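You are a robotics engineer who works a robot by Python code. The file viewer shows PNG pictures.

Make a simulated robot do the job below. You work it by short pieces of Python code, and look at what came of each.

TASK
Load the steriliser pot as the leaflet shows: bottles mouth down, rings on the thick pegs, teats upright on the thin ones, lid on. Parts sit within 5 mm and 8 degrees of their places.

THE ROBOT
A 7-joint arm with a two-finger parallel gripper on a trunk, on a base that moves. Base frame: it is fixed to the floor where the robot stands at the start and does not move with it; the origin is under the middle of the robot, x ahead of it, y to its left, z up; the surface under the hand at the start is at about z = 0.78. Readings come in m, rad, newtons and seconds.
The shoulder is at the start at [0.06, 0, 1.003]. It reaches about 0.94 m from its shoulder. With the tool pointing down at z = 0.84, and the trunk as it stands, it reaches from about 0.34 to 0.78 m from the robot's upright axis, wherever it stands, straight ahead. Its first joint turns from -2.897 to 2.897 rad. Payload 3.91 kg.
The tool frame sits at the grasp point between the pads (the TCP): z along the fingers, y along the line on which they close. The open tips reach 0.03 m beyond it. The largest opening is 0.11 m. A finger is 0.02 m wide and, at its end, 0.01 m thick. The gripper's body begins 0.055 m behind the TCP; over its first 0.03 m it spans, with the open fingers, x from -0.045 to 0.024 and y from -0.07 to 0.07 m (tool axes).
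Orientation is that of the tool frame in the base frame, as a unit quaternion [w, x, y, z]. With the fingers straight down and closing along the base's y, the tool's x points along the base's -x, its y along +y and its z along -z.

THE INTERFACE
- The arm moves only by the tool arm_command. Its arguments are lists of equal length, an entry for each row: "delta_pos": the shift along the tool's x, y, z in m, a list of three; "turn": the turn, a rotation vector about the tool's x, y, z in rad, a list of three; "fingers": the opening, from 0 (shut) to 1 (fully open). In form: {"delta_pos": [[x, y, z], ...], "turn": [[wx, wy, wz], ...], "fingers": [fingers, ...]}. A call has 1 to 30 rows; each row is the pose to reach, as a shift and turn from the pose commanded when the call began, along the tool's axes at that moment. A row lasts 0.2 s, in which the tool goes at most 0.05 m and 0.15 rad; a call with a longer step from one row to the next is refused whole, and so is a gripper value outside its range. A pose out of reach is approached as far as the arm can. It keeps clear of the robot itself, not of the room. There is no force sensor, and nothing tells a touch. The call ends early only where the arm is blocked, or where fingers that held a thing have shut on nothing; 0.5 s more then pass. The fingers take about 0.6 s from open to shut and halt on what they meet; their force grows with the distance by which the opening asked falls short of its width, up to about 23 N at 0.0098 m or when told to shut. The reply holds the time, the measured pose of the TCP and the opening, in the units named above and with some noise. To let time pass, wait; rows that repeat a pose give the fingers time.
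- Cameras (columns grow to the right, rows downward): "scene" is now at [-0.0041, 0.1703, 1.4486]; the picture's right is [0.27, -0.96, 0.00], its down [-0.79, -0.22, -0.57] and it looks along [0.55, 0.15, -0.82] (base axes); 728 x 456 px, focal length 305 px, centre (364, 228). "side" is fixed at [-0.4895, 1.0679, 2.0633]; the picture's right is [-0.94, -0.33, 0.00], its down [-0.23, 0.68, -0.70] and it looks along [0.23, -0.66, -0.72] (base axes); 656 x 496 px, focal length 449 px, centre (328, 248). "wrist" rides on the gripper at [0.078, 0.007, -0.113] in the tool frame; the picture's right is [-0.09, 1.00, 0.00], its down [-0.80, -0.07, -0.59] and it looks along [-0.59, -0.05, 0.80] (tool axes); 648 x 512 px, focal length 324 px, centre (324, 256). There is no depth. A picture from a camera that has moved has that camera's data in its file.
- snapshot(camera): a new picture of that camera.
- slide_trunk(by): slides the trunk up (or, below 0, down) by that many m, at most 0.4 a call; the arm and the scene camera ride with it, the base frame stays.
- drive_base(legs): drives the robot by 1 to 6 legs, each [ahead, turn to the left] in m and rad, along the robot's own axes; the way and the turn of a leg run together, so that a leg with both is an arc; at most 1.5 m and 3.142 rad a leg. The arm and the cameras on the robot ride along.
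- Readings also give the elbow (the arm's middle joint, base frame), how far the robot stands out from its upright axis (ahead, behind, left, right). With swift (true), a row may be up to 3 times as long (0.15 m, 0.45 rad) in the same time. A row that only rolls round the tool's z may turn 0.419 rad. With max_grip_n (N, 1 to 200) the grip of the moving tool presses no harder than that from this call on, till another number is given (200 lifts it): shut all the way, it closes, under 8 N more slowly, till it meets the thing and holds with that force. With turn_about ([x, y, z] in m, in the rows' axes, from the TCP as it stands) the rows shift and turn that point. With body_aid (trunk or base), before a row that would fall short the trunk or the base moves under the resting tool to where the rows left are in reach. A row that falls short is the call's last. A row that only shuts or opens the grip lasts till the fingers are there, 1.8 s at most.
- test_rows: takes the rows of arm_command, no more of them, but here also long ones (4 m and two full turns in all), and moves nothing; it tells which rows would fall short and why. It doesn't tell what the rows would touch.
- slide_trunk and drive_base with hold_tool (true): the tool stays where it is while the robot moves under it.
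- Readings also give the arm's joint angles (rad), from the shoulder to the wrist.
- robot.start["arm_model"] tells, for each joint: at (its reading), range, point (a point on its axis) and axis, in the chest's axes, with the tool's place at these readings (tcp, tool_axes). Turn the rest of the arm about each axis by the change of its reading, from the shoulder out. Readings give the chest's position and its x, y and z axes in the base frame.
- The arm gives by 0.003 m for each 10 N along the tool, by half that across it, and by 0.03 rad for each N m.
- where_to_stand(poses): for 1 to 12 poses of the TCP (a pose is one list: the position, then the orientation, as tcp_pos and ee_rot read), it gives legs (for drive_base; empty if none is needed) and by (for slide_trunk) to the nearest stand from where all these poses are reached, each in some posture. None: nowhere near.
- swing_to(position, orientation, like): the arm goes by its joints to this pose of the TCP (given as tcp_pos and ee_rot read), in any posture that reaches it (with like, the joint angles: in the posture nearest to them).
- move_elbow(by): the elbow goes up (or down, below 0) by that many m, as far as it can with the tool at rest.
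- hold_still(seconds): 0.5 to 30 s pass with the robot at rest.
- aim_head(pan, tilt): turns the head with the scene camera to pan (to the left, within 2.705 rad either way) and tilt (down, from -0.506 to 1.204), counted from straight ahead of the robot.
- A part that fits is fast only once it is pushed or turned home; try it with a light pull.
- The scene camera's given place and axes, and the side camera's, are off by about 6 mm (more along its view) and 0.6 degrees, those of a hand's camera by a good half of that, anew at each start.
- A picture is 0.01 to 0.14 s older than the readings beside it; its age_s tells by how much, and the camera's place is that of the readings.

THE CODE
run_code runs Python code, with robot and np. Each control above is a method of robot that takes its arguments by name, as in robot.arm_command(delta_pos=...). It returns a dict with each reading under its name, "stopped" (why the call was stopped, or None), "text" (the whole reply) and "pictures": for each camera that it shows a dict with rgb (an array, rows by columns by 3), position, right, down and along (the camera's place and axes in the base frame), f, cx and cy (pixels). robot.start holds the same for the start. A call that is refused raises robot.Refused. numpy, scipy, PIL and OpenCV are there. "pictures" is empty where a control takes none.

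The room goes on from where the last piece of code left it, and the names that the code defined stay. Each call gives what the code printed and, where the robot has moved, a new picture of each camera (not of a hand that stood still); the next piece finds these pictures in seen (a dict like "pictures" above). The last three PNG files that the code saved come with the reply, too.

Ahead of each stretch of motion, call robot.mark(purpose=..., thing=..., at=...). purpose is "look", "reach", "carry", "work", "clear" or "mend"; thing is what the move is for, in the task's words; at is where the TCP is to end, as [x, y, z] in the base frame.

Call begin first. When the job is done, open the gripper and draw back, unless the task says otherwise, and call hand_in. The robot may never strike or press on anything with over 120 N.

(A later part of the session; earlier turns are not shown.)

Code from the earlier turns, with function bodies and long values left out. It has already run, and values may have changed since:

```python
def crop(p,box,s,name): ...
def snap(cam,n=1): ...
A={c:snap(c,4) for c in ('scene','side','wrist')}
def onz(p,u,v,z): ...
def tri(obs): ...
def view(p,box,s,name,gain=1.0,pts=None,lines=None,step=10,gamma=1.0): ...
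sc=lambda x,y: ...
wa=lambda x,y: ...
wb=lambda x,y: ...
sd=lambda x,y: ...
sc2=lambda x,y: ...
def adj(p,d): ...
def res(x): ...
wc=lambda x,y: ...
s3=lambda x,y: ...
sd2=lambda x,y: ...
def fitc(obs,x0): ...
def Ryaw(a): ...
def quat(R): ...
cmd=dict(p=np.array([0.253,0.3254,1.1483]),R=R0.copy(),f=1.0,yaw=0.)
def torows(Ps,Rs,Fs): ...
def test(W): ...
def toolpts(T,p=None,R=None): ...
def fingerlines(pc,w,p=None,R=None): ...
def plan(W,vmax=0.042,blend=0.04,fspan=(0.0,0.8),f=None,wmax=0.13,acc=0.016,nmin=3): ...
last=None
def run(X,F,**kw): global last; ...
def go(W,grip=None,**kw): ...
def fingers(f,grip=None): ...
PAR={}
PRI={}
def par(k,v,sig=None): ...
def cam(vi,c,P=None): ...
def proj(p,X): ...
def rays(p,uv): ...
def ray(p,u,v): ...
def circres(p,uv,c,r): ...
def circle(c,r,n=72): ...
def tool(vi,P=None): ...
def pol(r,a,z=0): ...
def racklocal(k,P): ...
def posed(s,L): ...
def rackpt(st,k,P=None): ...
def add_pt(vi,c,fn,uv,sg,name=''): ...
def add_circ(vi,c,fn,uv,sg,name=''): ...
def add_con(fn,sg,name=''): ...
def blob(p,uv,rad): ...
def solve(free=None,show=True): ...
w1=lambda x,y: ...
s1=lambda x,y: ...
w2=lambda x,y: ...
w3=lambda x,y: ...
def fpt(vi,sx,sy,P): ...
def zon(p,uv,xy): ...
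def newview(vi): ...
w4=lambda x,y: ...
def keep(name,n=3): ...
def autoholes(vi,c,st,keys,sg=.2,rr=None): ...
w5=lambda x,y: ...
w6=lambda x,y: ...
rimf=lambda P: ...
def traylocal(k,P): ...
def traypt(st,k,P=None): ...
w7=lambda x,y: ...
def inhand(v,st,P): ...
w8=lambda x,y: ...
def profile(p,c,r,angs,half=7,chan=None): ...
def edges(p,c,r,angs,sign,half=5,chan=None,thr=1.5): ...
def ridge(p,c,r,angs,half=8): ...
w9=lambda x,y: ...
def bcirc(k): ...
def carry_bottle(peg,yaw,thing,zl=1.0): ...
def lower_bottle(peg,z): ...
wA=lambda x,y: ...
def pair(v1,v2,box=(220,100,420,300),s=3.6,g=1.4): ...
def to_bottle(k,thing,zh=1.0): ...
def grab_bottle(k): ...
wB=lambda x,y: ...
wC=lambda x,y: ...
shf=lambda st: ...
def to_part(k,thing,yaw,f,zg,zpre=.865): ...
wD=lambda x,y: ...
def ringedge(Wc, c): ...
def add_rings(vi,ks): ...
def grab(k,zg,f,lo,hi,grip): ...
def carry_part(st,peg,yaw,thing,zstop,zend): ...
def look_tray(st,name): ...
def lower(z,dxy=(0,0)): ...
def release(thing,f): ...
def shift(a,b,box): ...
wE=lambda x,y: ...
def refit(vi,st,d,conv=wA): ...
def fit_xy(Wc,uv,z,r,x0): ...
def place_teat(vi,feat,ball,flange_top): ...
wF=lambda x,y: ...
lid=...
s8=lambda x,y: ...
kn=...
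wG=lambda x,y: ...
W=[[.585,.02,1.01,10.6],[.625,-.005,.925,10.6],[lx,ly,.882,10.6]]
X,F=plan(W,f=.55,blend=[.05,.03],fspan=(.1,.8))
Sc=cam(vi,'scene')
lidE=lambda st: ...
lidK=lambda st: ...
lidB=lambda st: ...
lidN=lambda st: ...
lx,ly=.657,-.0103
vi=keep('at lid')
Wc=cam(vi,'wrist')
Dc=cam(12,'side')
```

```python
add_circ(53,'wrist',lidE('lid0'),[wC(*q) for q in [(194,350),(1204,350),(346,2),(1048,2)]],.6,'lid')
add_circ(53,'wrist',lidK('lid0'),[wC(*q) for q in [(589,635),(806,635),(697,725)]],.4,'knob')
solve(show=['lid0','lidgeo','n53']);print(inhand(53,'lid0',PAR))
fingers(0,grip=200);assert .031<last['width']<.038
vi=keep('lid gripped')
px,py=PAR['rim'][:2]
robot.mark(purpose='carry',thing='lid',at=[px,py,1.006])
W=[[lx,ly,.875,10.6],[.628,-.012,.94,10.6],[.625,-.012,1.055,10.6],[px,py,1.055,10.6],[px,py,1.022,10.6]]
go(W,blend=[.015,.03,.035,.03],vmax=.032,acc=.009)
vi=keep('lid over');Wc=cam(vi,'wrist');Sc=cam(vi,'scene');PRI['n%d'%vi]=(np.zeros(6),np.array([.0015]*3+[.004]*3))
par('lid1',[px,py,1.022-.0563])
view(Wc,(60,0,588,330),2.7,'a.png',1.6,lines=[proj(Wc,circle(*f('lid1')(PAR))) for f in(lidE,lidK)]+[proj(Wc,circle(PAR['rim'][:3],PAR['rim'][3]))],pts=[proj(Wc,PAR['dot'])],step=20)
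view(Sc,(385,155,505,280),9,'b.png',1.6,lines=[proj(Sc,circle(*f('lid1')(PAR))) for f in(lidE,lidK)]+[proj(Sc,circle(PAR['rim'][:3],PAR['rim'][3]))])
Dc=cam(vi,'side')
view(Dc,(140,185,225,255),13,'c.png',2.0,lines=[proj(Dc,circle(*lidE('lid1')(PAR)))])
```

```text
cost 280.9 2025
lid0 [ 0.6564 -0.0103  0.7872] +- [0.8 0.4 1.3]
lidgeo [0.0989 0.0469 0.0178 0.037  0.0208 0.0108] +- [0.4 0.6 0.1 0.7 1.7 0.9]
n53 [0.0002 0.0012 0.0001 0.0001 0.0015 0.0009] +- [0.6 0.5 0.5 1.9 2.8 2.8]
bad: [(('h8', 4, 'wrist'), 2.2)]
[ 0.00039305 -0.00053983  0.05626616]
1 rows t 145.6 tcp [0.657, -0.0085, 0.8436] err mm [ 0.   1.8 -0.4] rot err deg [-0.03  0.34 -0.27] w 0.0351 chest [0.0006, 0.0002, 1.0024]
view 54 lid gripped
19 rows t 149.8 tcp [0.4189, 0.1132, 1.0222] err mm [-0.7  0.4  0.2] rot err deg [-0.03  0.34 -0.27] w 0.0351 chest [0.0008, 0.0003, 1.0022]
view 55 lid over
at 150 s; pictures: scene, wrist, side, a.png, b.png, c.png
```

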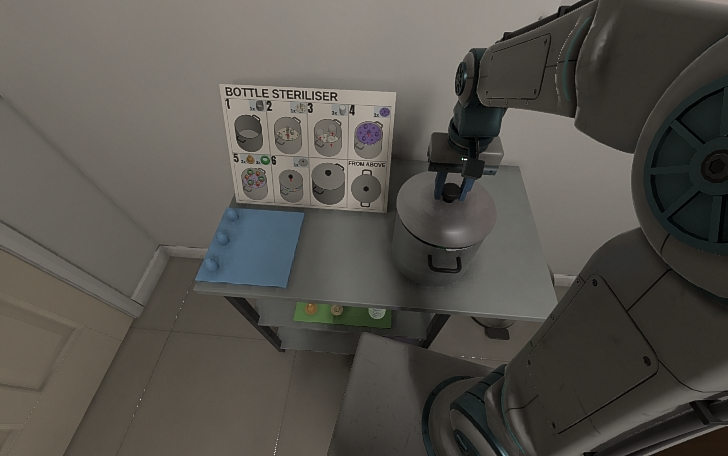

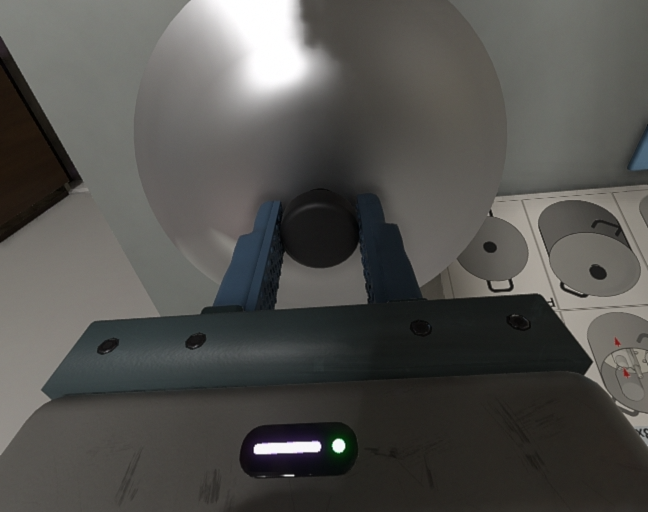

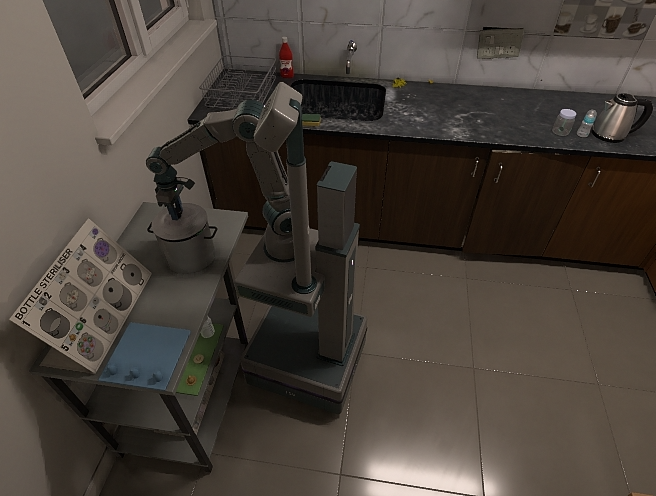

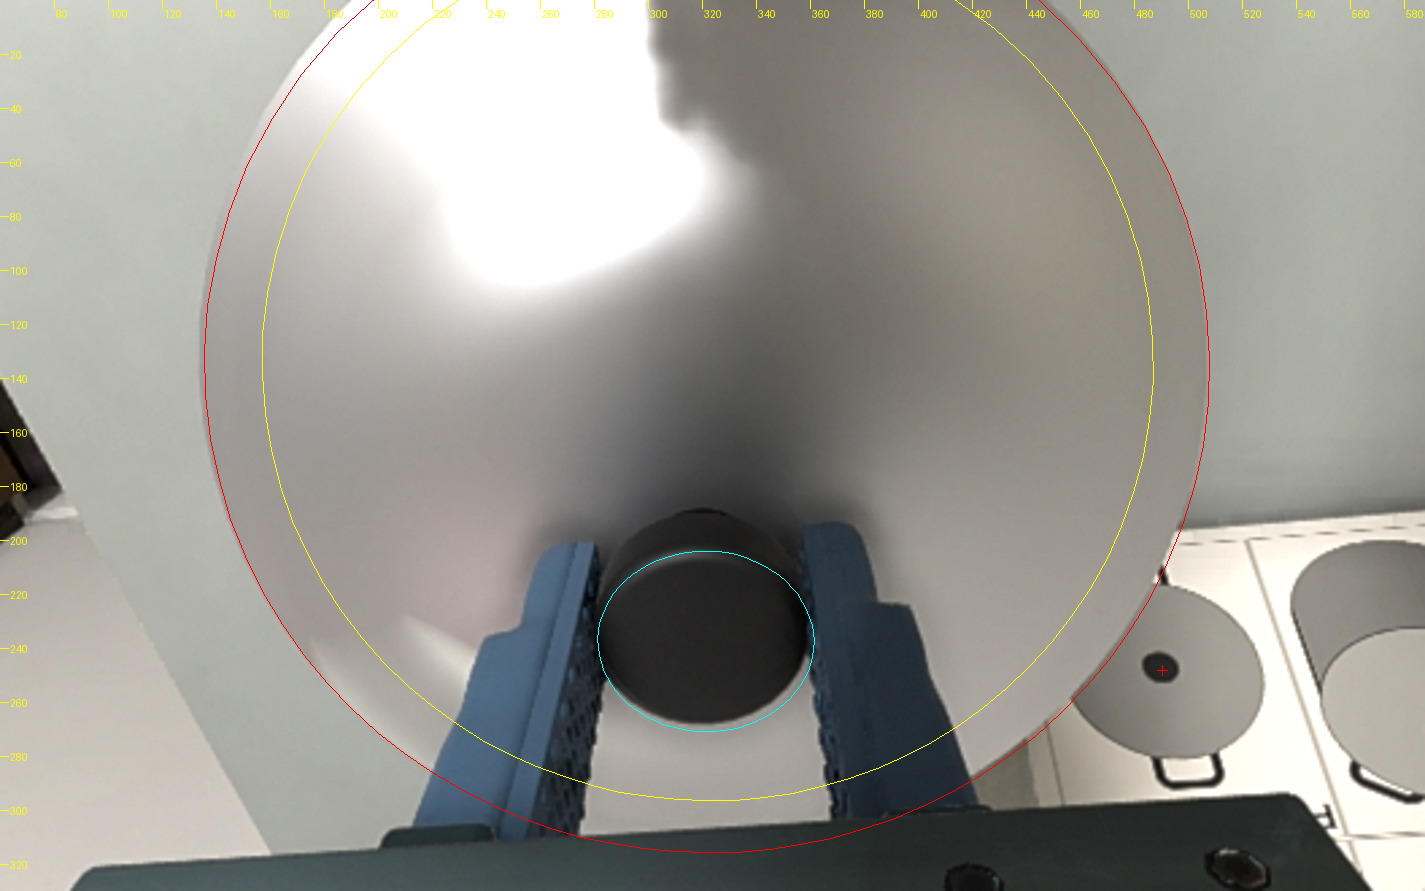

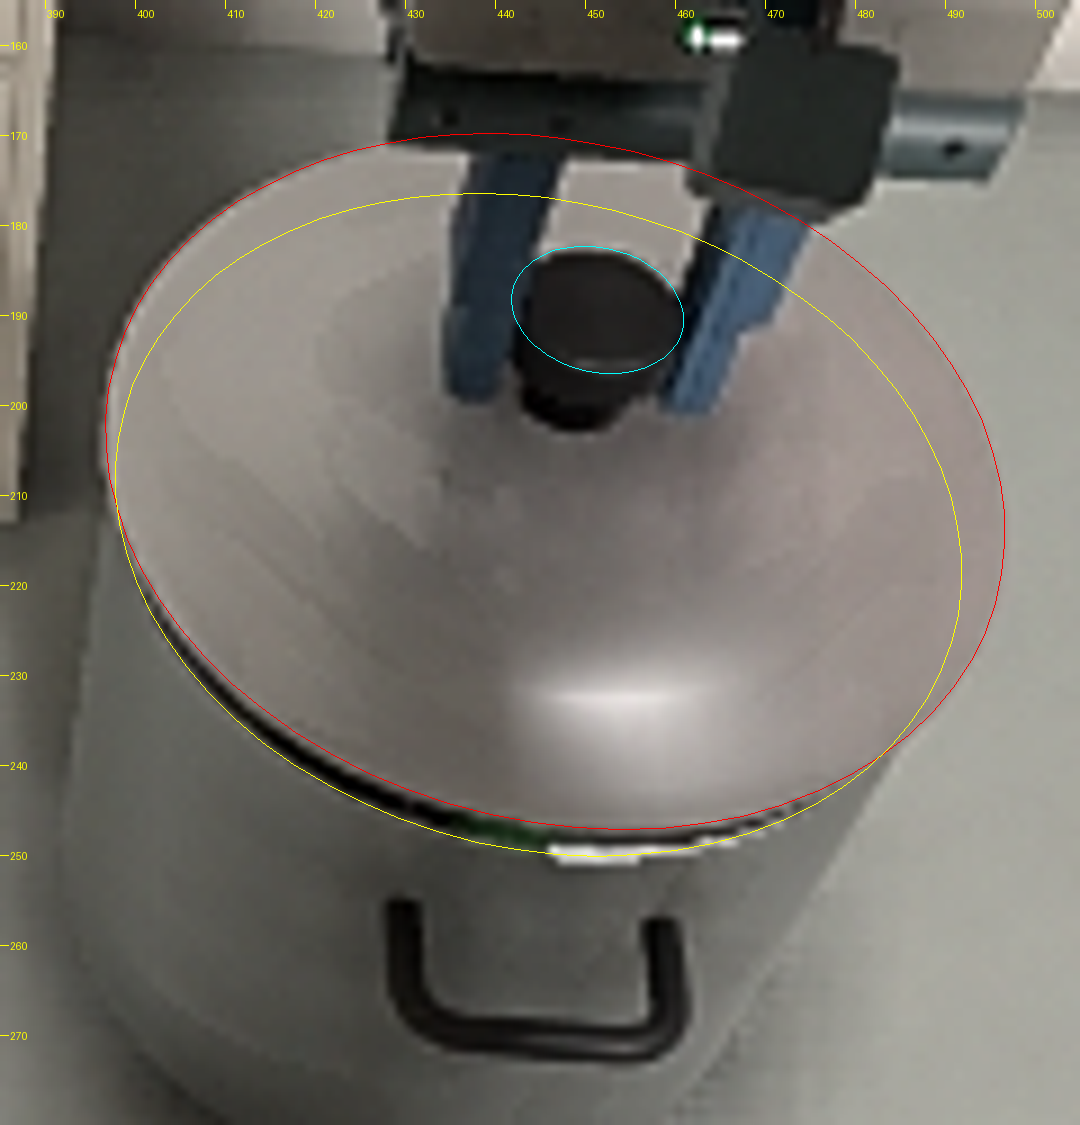

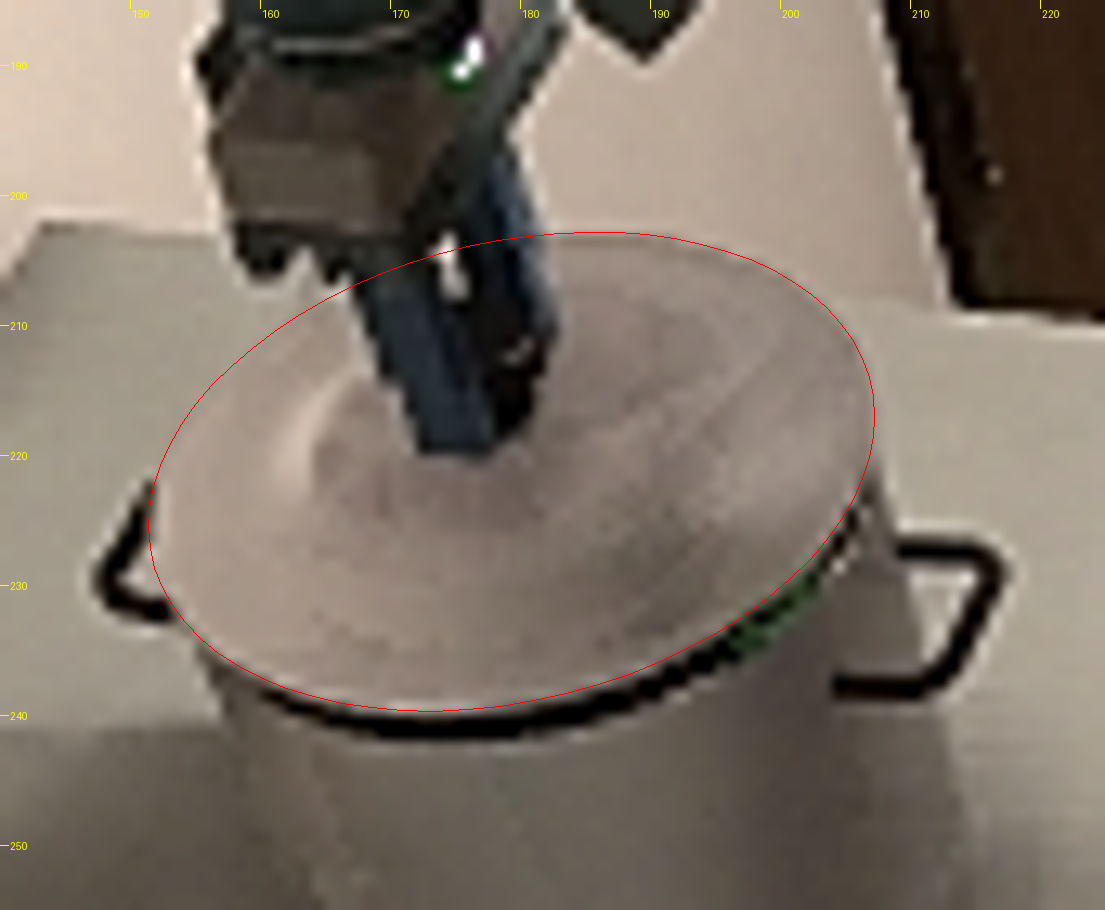

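```python
go([[px+.0008,py,1.0045,10.6]],vmax=.007,acc=.004)
vi=keep('lid down');Wc=cam(vi,'wrist');Sc=cam(vi,'scene');Dc=cam(vi,'side');PRI['n%d'%vi]=(np.zeros(6),np.array([.0015]*3+[.004]*3))
par('lid2',[px,py,.950])
view(Sc,(385,155,505,280),9,'b.png',1.6,lines=[proj(Sc,circle(*f('lid2')(PAR))) for f in(lidE,lidK)])
view(Dc,(140,185,225,255),13,'c.png',2.0,lines=[proj(Dc,circle(*lidE('lid2')(PAR)))])
pair(vi-1,vi,(240,150,400,310),4.5,1.6)
```

```text
5 rows t 150.9 tcp [0.4203, 0.1138, 1.0057] err mm [-0.1  1.   1.2] rot err deg [-0.03  0.34 -0.27] w 0.0351 chest [0.0005, 0.0001, 1.0023]
view 56 lid down
at 151 s; pictures: scene, wrist, side, b.png, c.png, a.png
```

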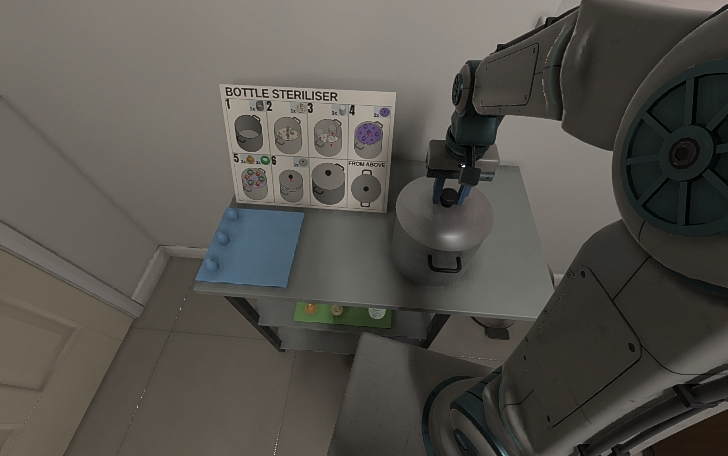

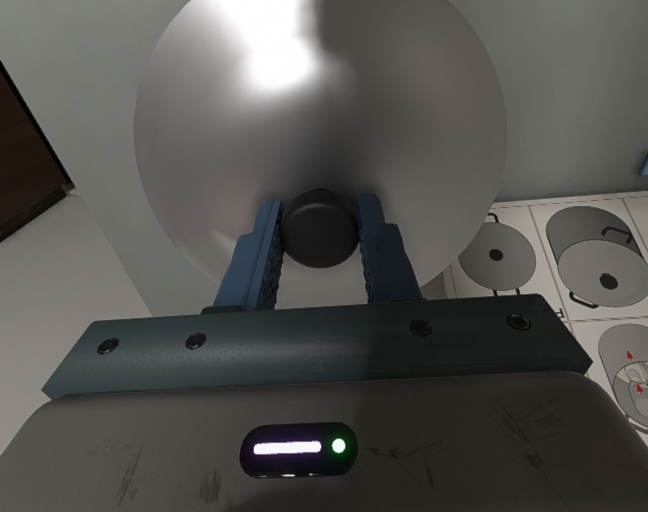

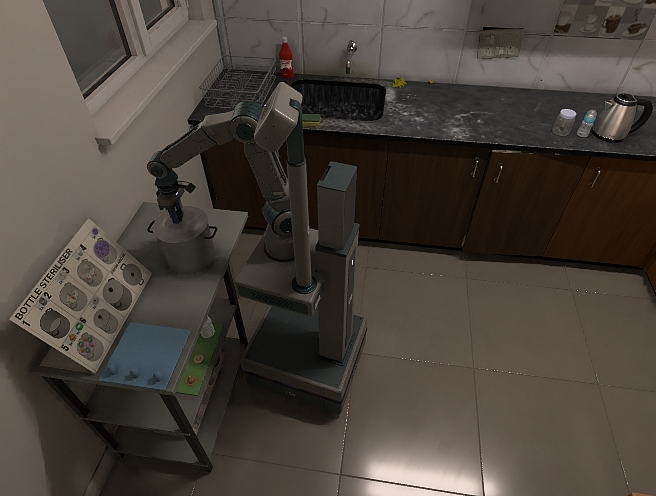

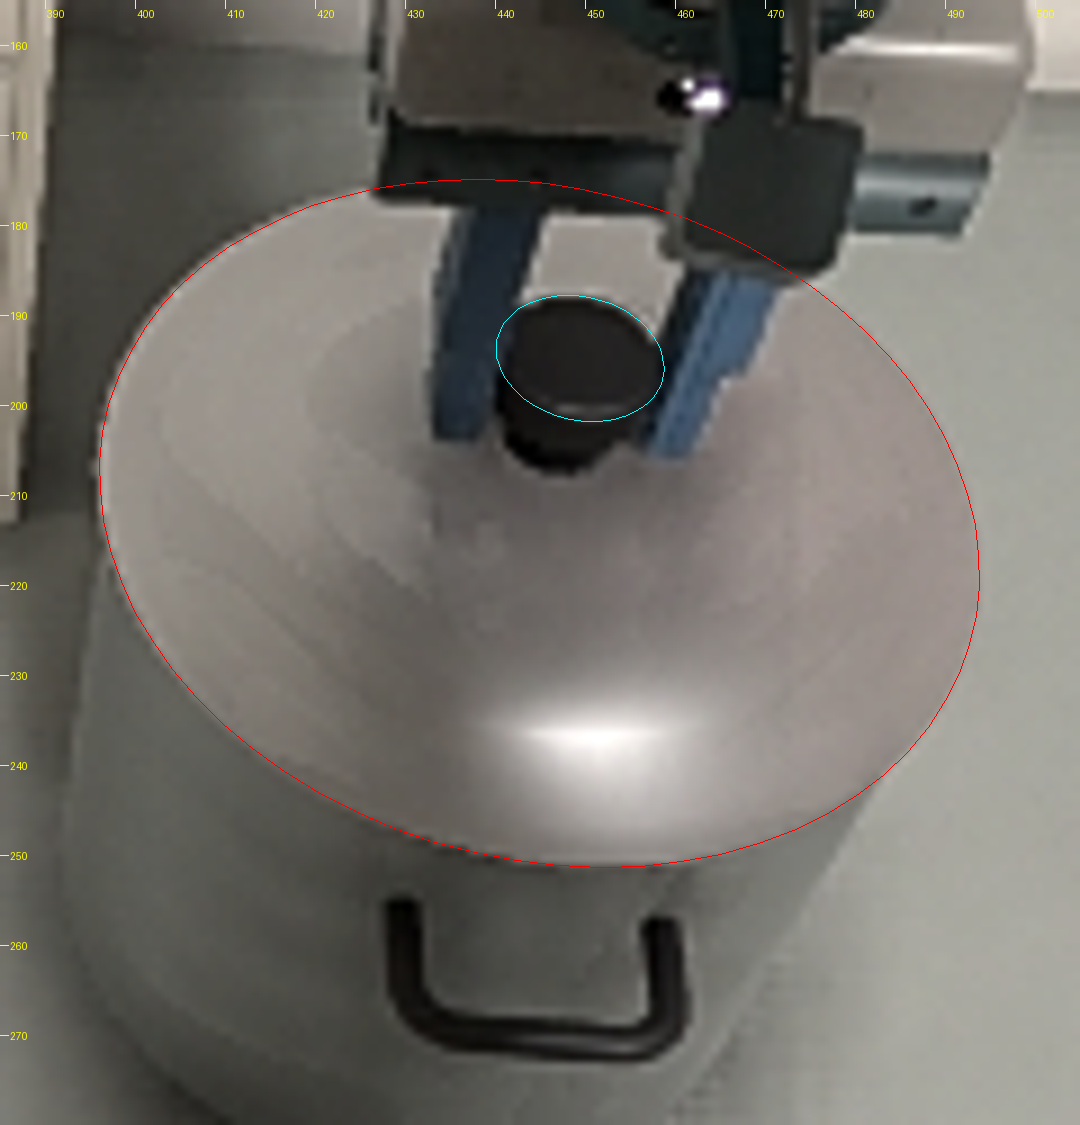

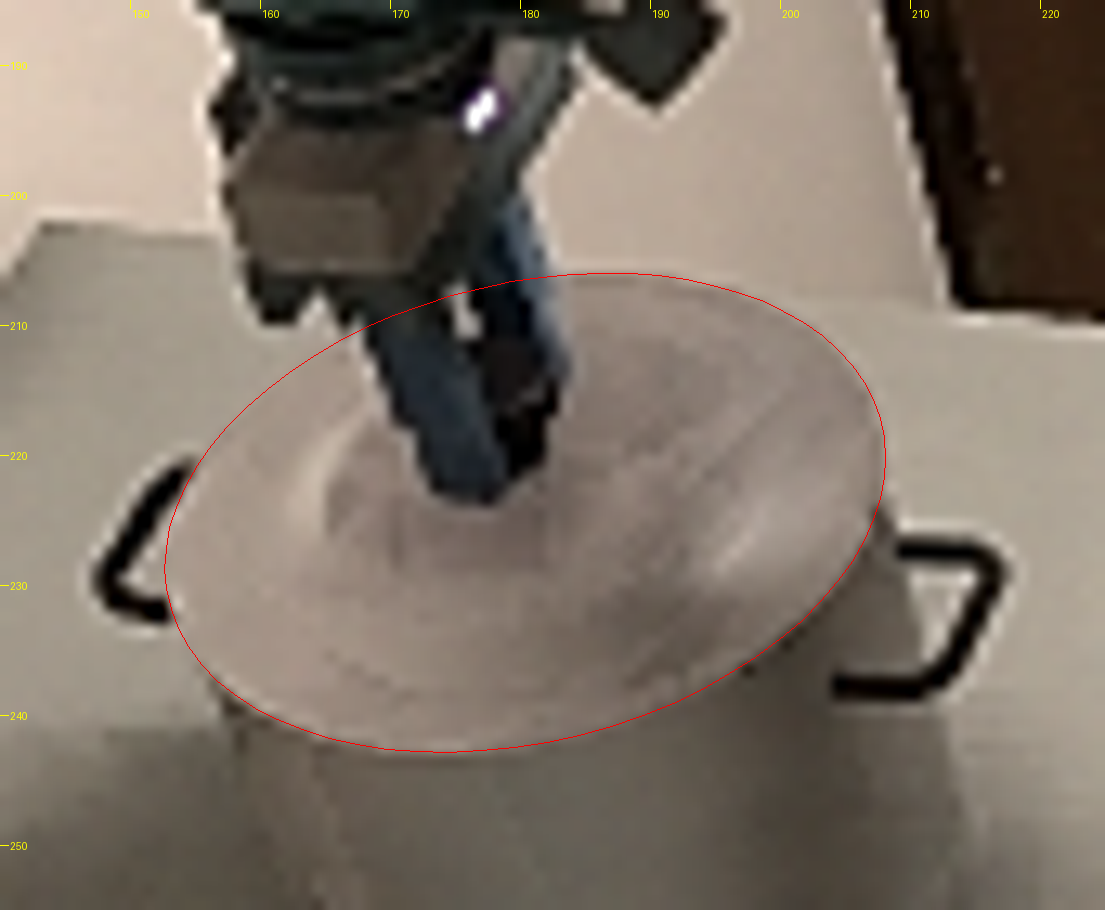

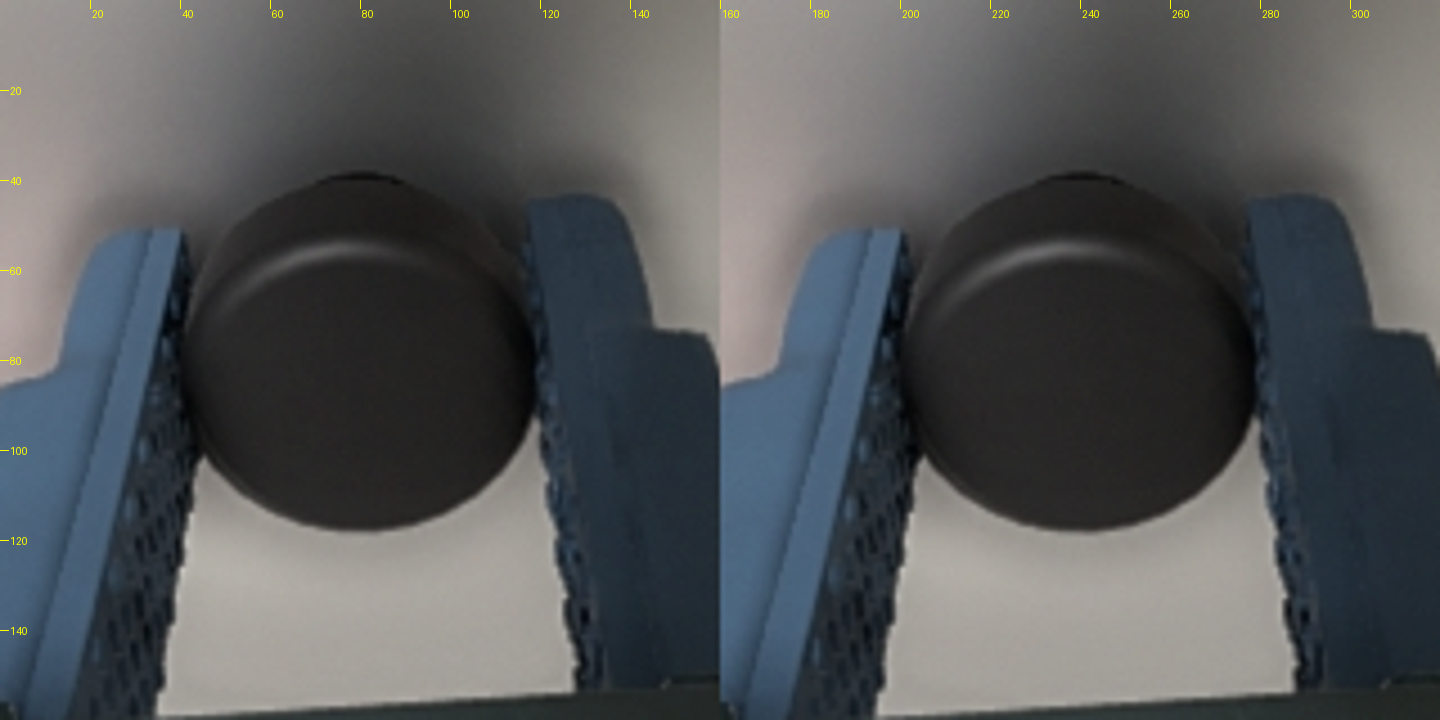

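```python
c=cmd['p'].copy()
robot.mark(purpose='work',thing='lid',at=[c[0],c[1],1.002])
run(np.array([[c[0],c[1],1.002,10.6]]),[0])
robot.mark(purpose='clear',thing='lid',at=[.385,.15,1.15])
run(np.array([[c[0],c[1],1.0055,10.6]]),[.5])
assert last['width']>.048
go([[c[0],c[1],1.07,10.6],[.385,.15,1.15,10.6]],f=1.0,blend=.03)
vi=keep('end',4);Wc=cam(vi,'wrist');Sc=cam(vi,'scene');Dc=cam(vi,'side')
view(Sc,(385,155,505,280),9,'b.png',1.6,lines=[proj(Sc,circle(*f('lid2')(PAR))) for f in(lidE,lidK)])
view(Wc,(120,40,480,320),3.6,'a.png',1.6,lines=[proj(Wc,circle(*f('lid2')(PAR))) for f in(lidE,lidK)],step=20)
im=np.hstack([A['side']['rgb'][190:420,0:260],Dc['rgb'][190:420,0:260]]);view(dict(rgb=im),(0,0,520,230),3,'c.png',1.7,step=50)
e1=edges(Sc,PAR['lid2'],.0989,range(0,360,10),0,half=3);e2=edges(Dc,PAR['lid2'],.0989,range(0,360,10),0,half=2.5)
print(len(e1),len(e2),fitc([(Sc,e1),(Dc,e2)],[px,py,.95,.099]),PAR['rim'])
```

```text
1 rows t 151.3 tcp [0.4203, 0.1138, 1.0057] err mm [-0.1  1.   3.7] rot err deg [-0.02  0.23 -0.27] w 0.0351 chest [0.0002, 0.0001, 1.0023]
1 rows t 152.1 tcp [0.4197, 0.1115, 1.0058] err mm [-0.7 -1.3  0.3] rot err deg [-0.02  0.23 -0.27] w 0.0552 chest [0.0006, 0.0002, 1.0021]
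7 rows t 153.9 tcp [0.3833, 0.1501, 1.1497] err mm [-1.7  0.1 -0.3] rot err deg [-0.12  0.1  -0.16] w 0.1102 chest [0.0006, 0.0002, 1.0022]
view 57 end
36 34 (array([0.42044329, 0.11298029, 0.9498146 , 0.09934542]), np.float64(0.5555726141558015)) [0.41964365 0.11275091 0.94891478 0.09524384]
at 154 s; pictures: scene, wrist, side, b.png, a.png, c.png
```

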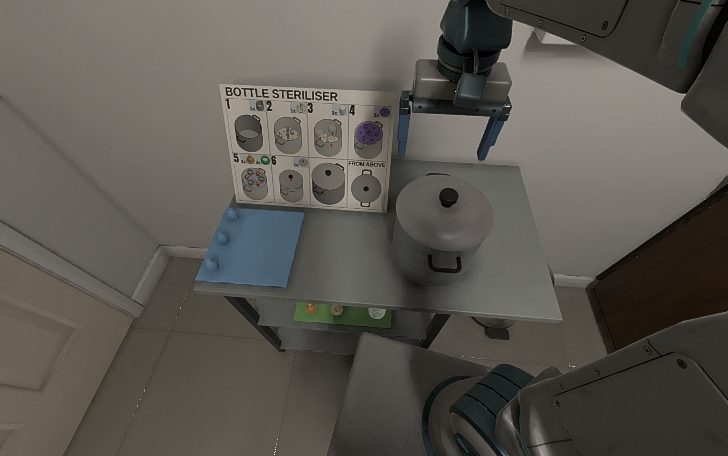

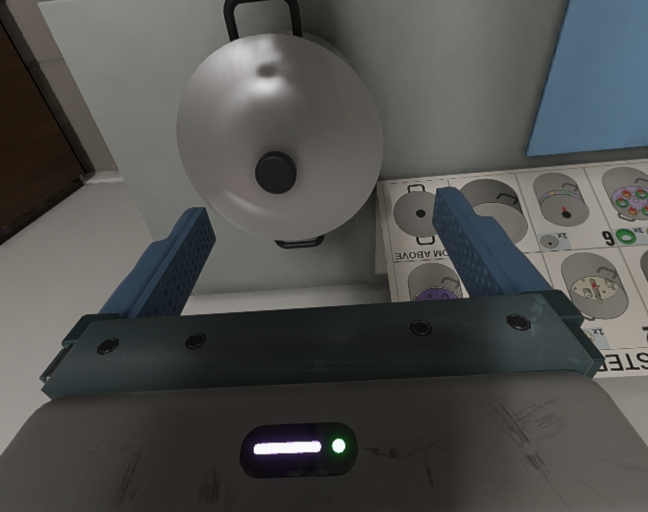

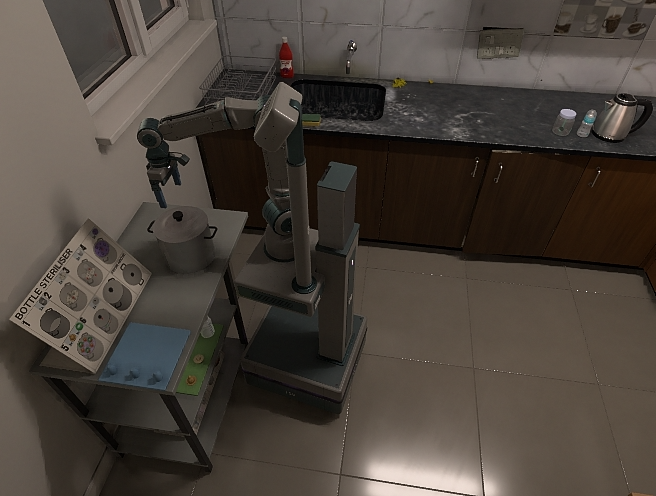

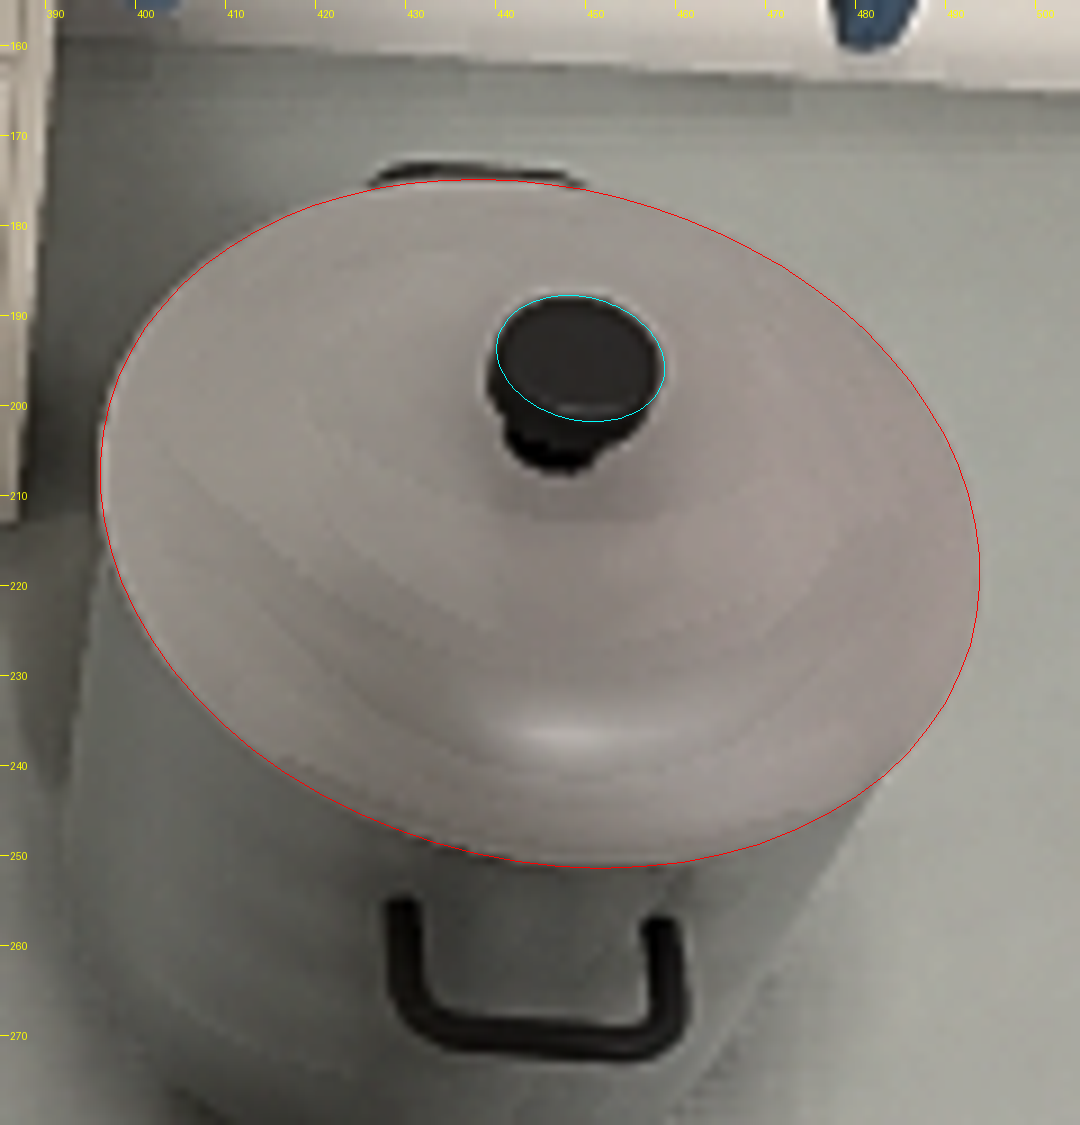

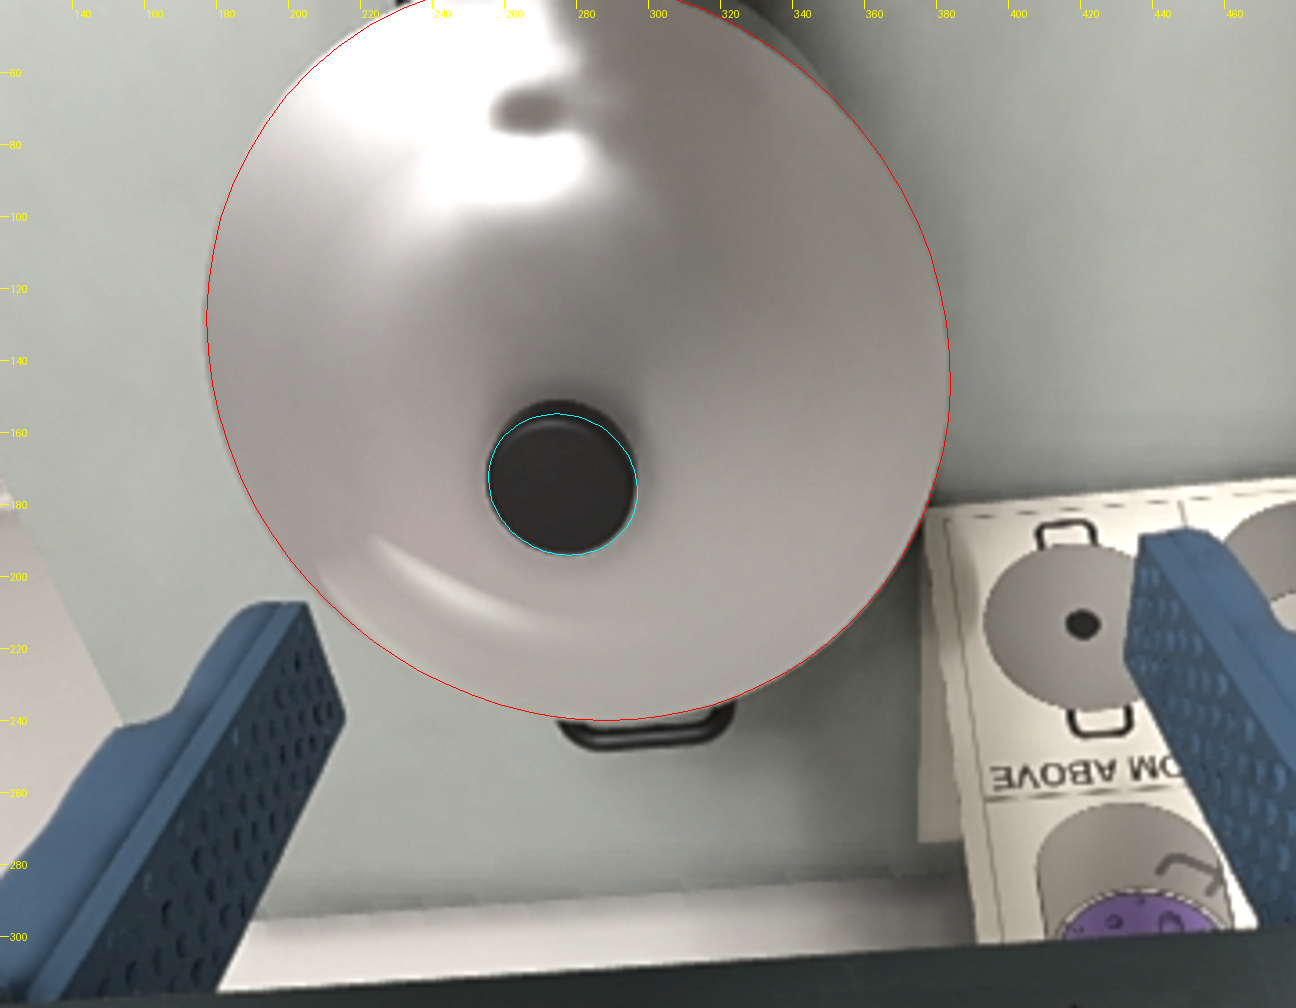

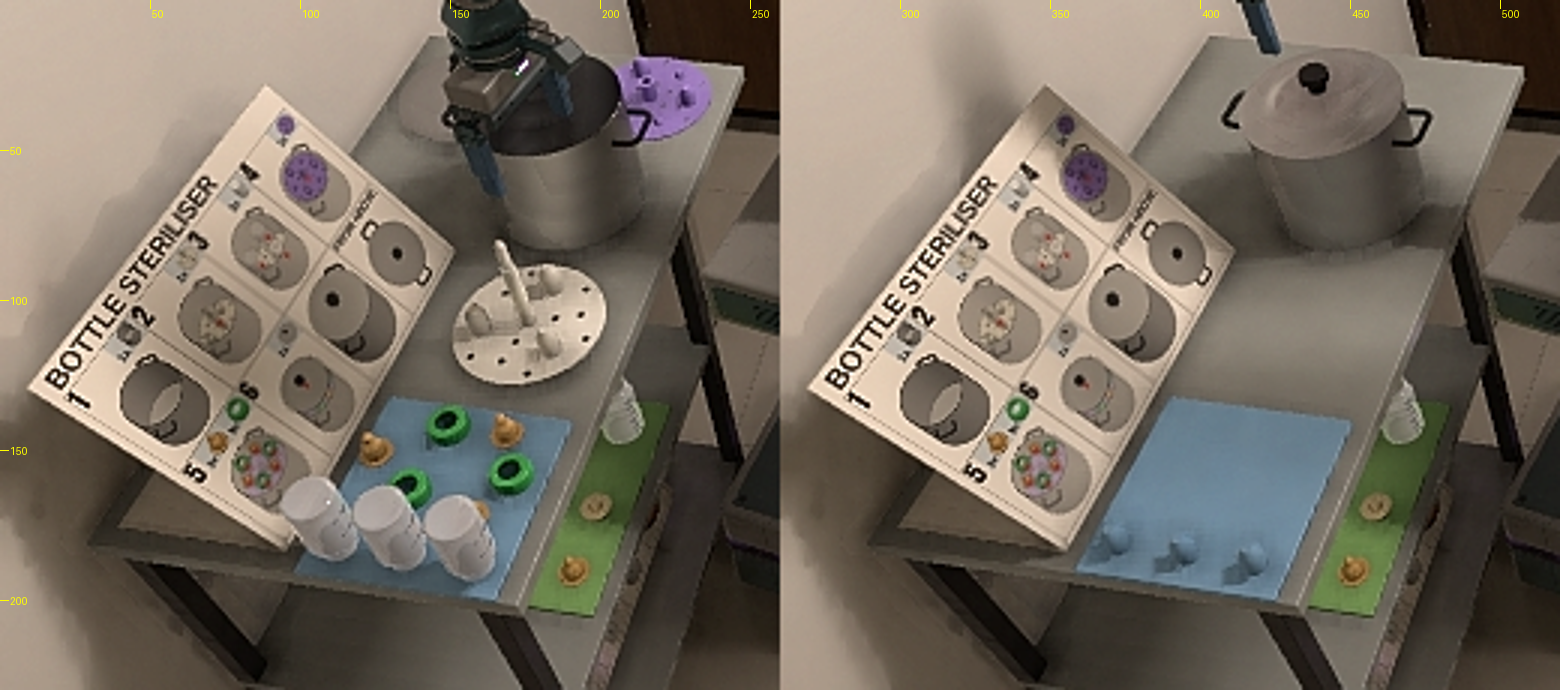

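Request:
hand_in()

```text
Handed in.
```

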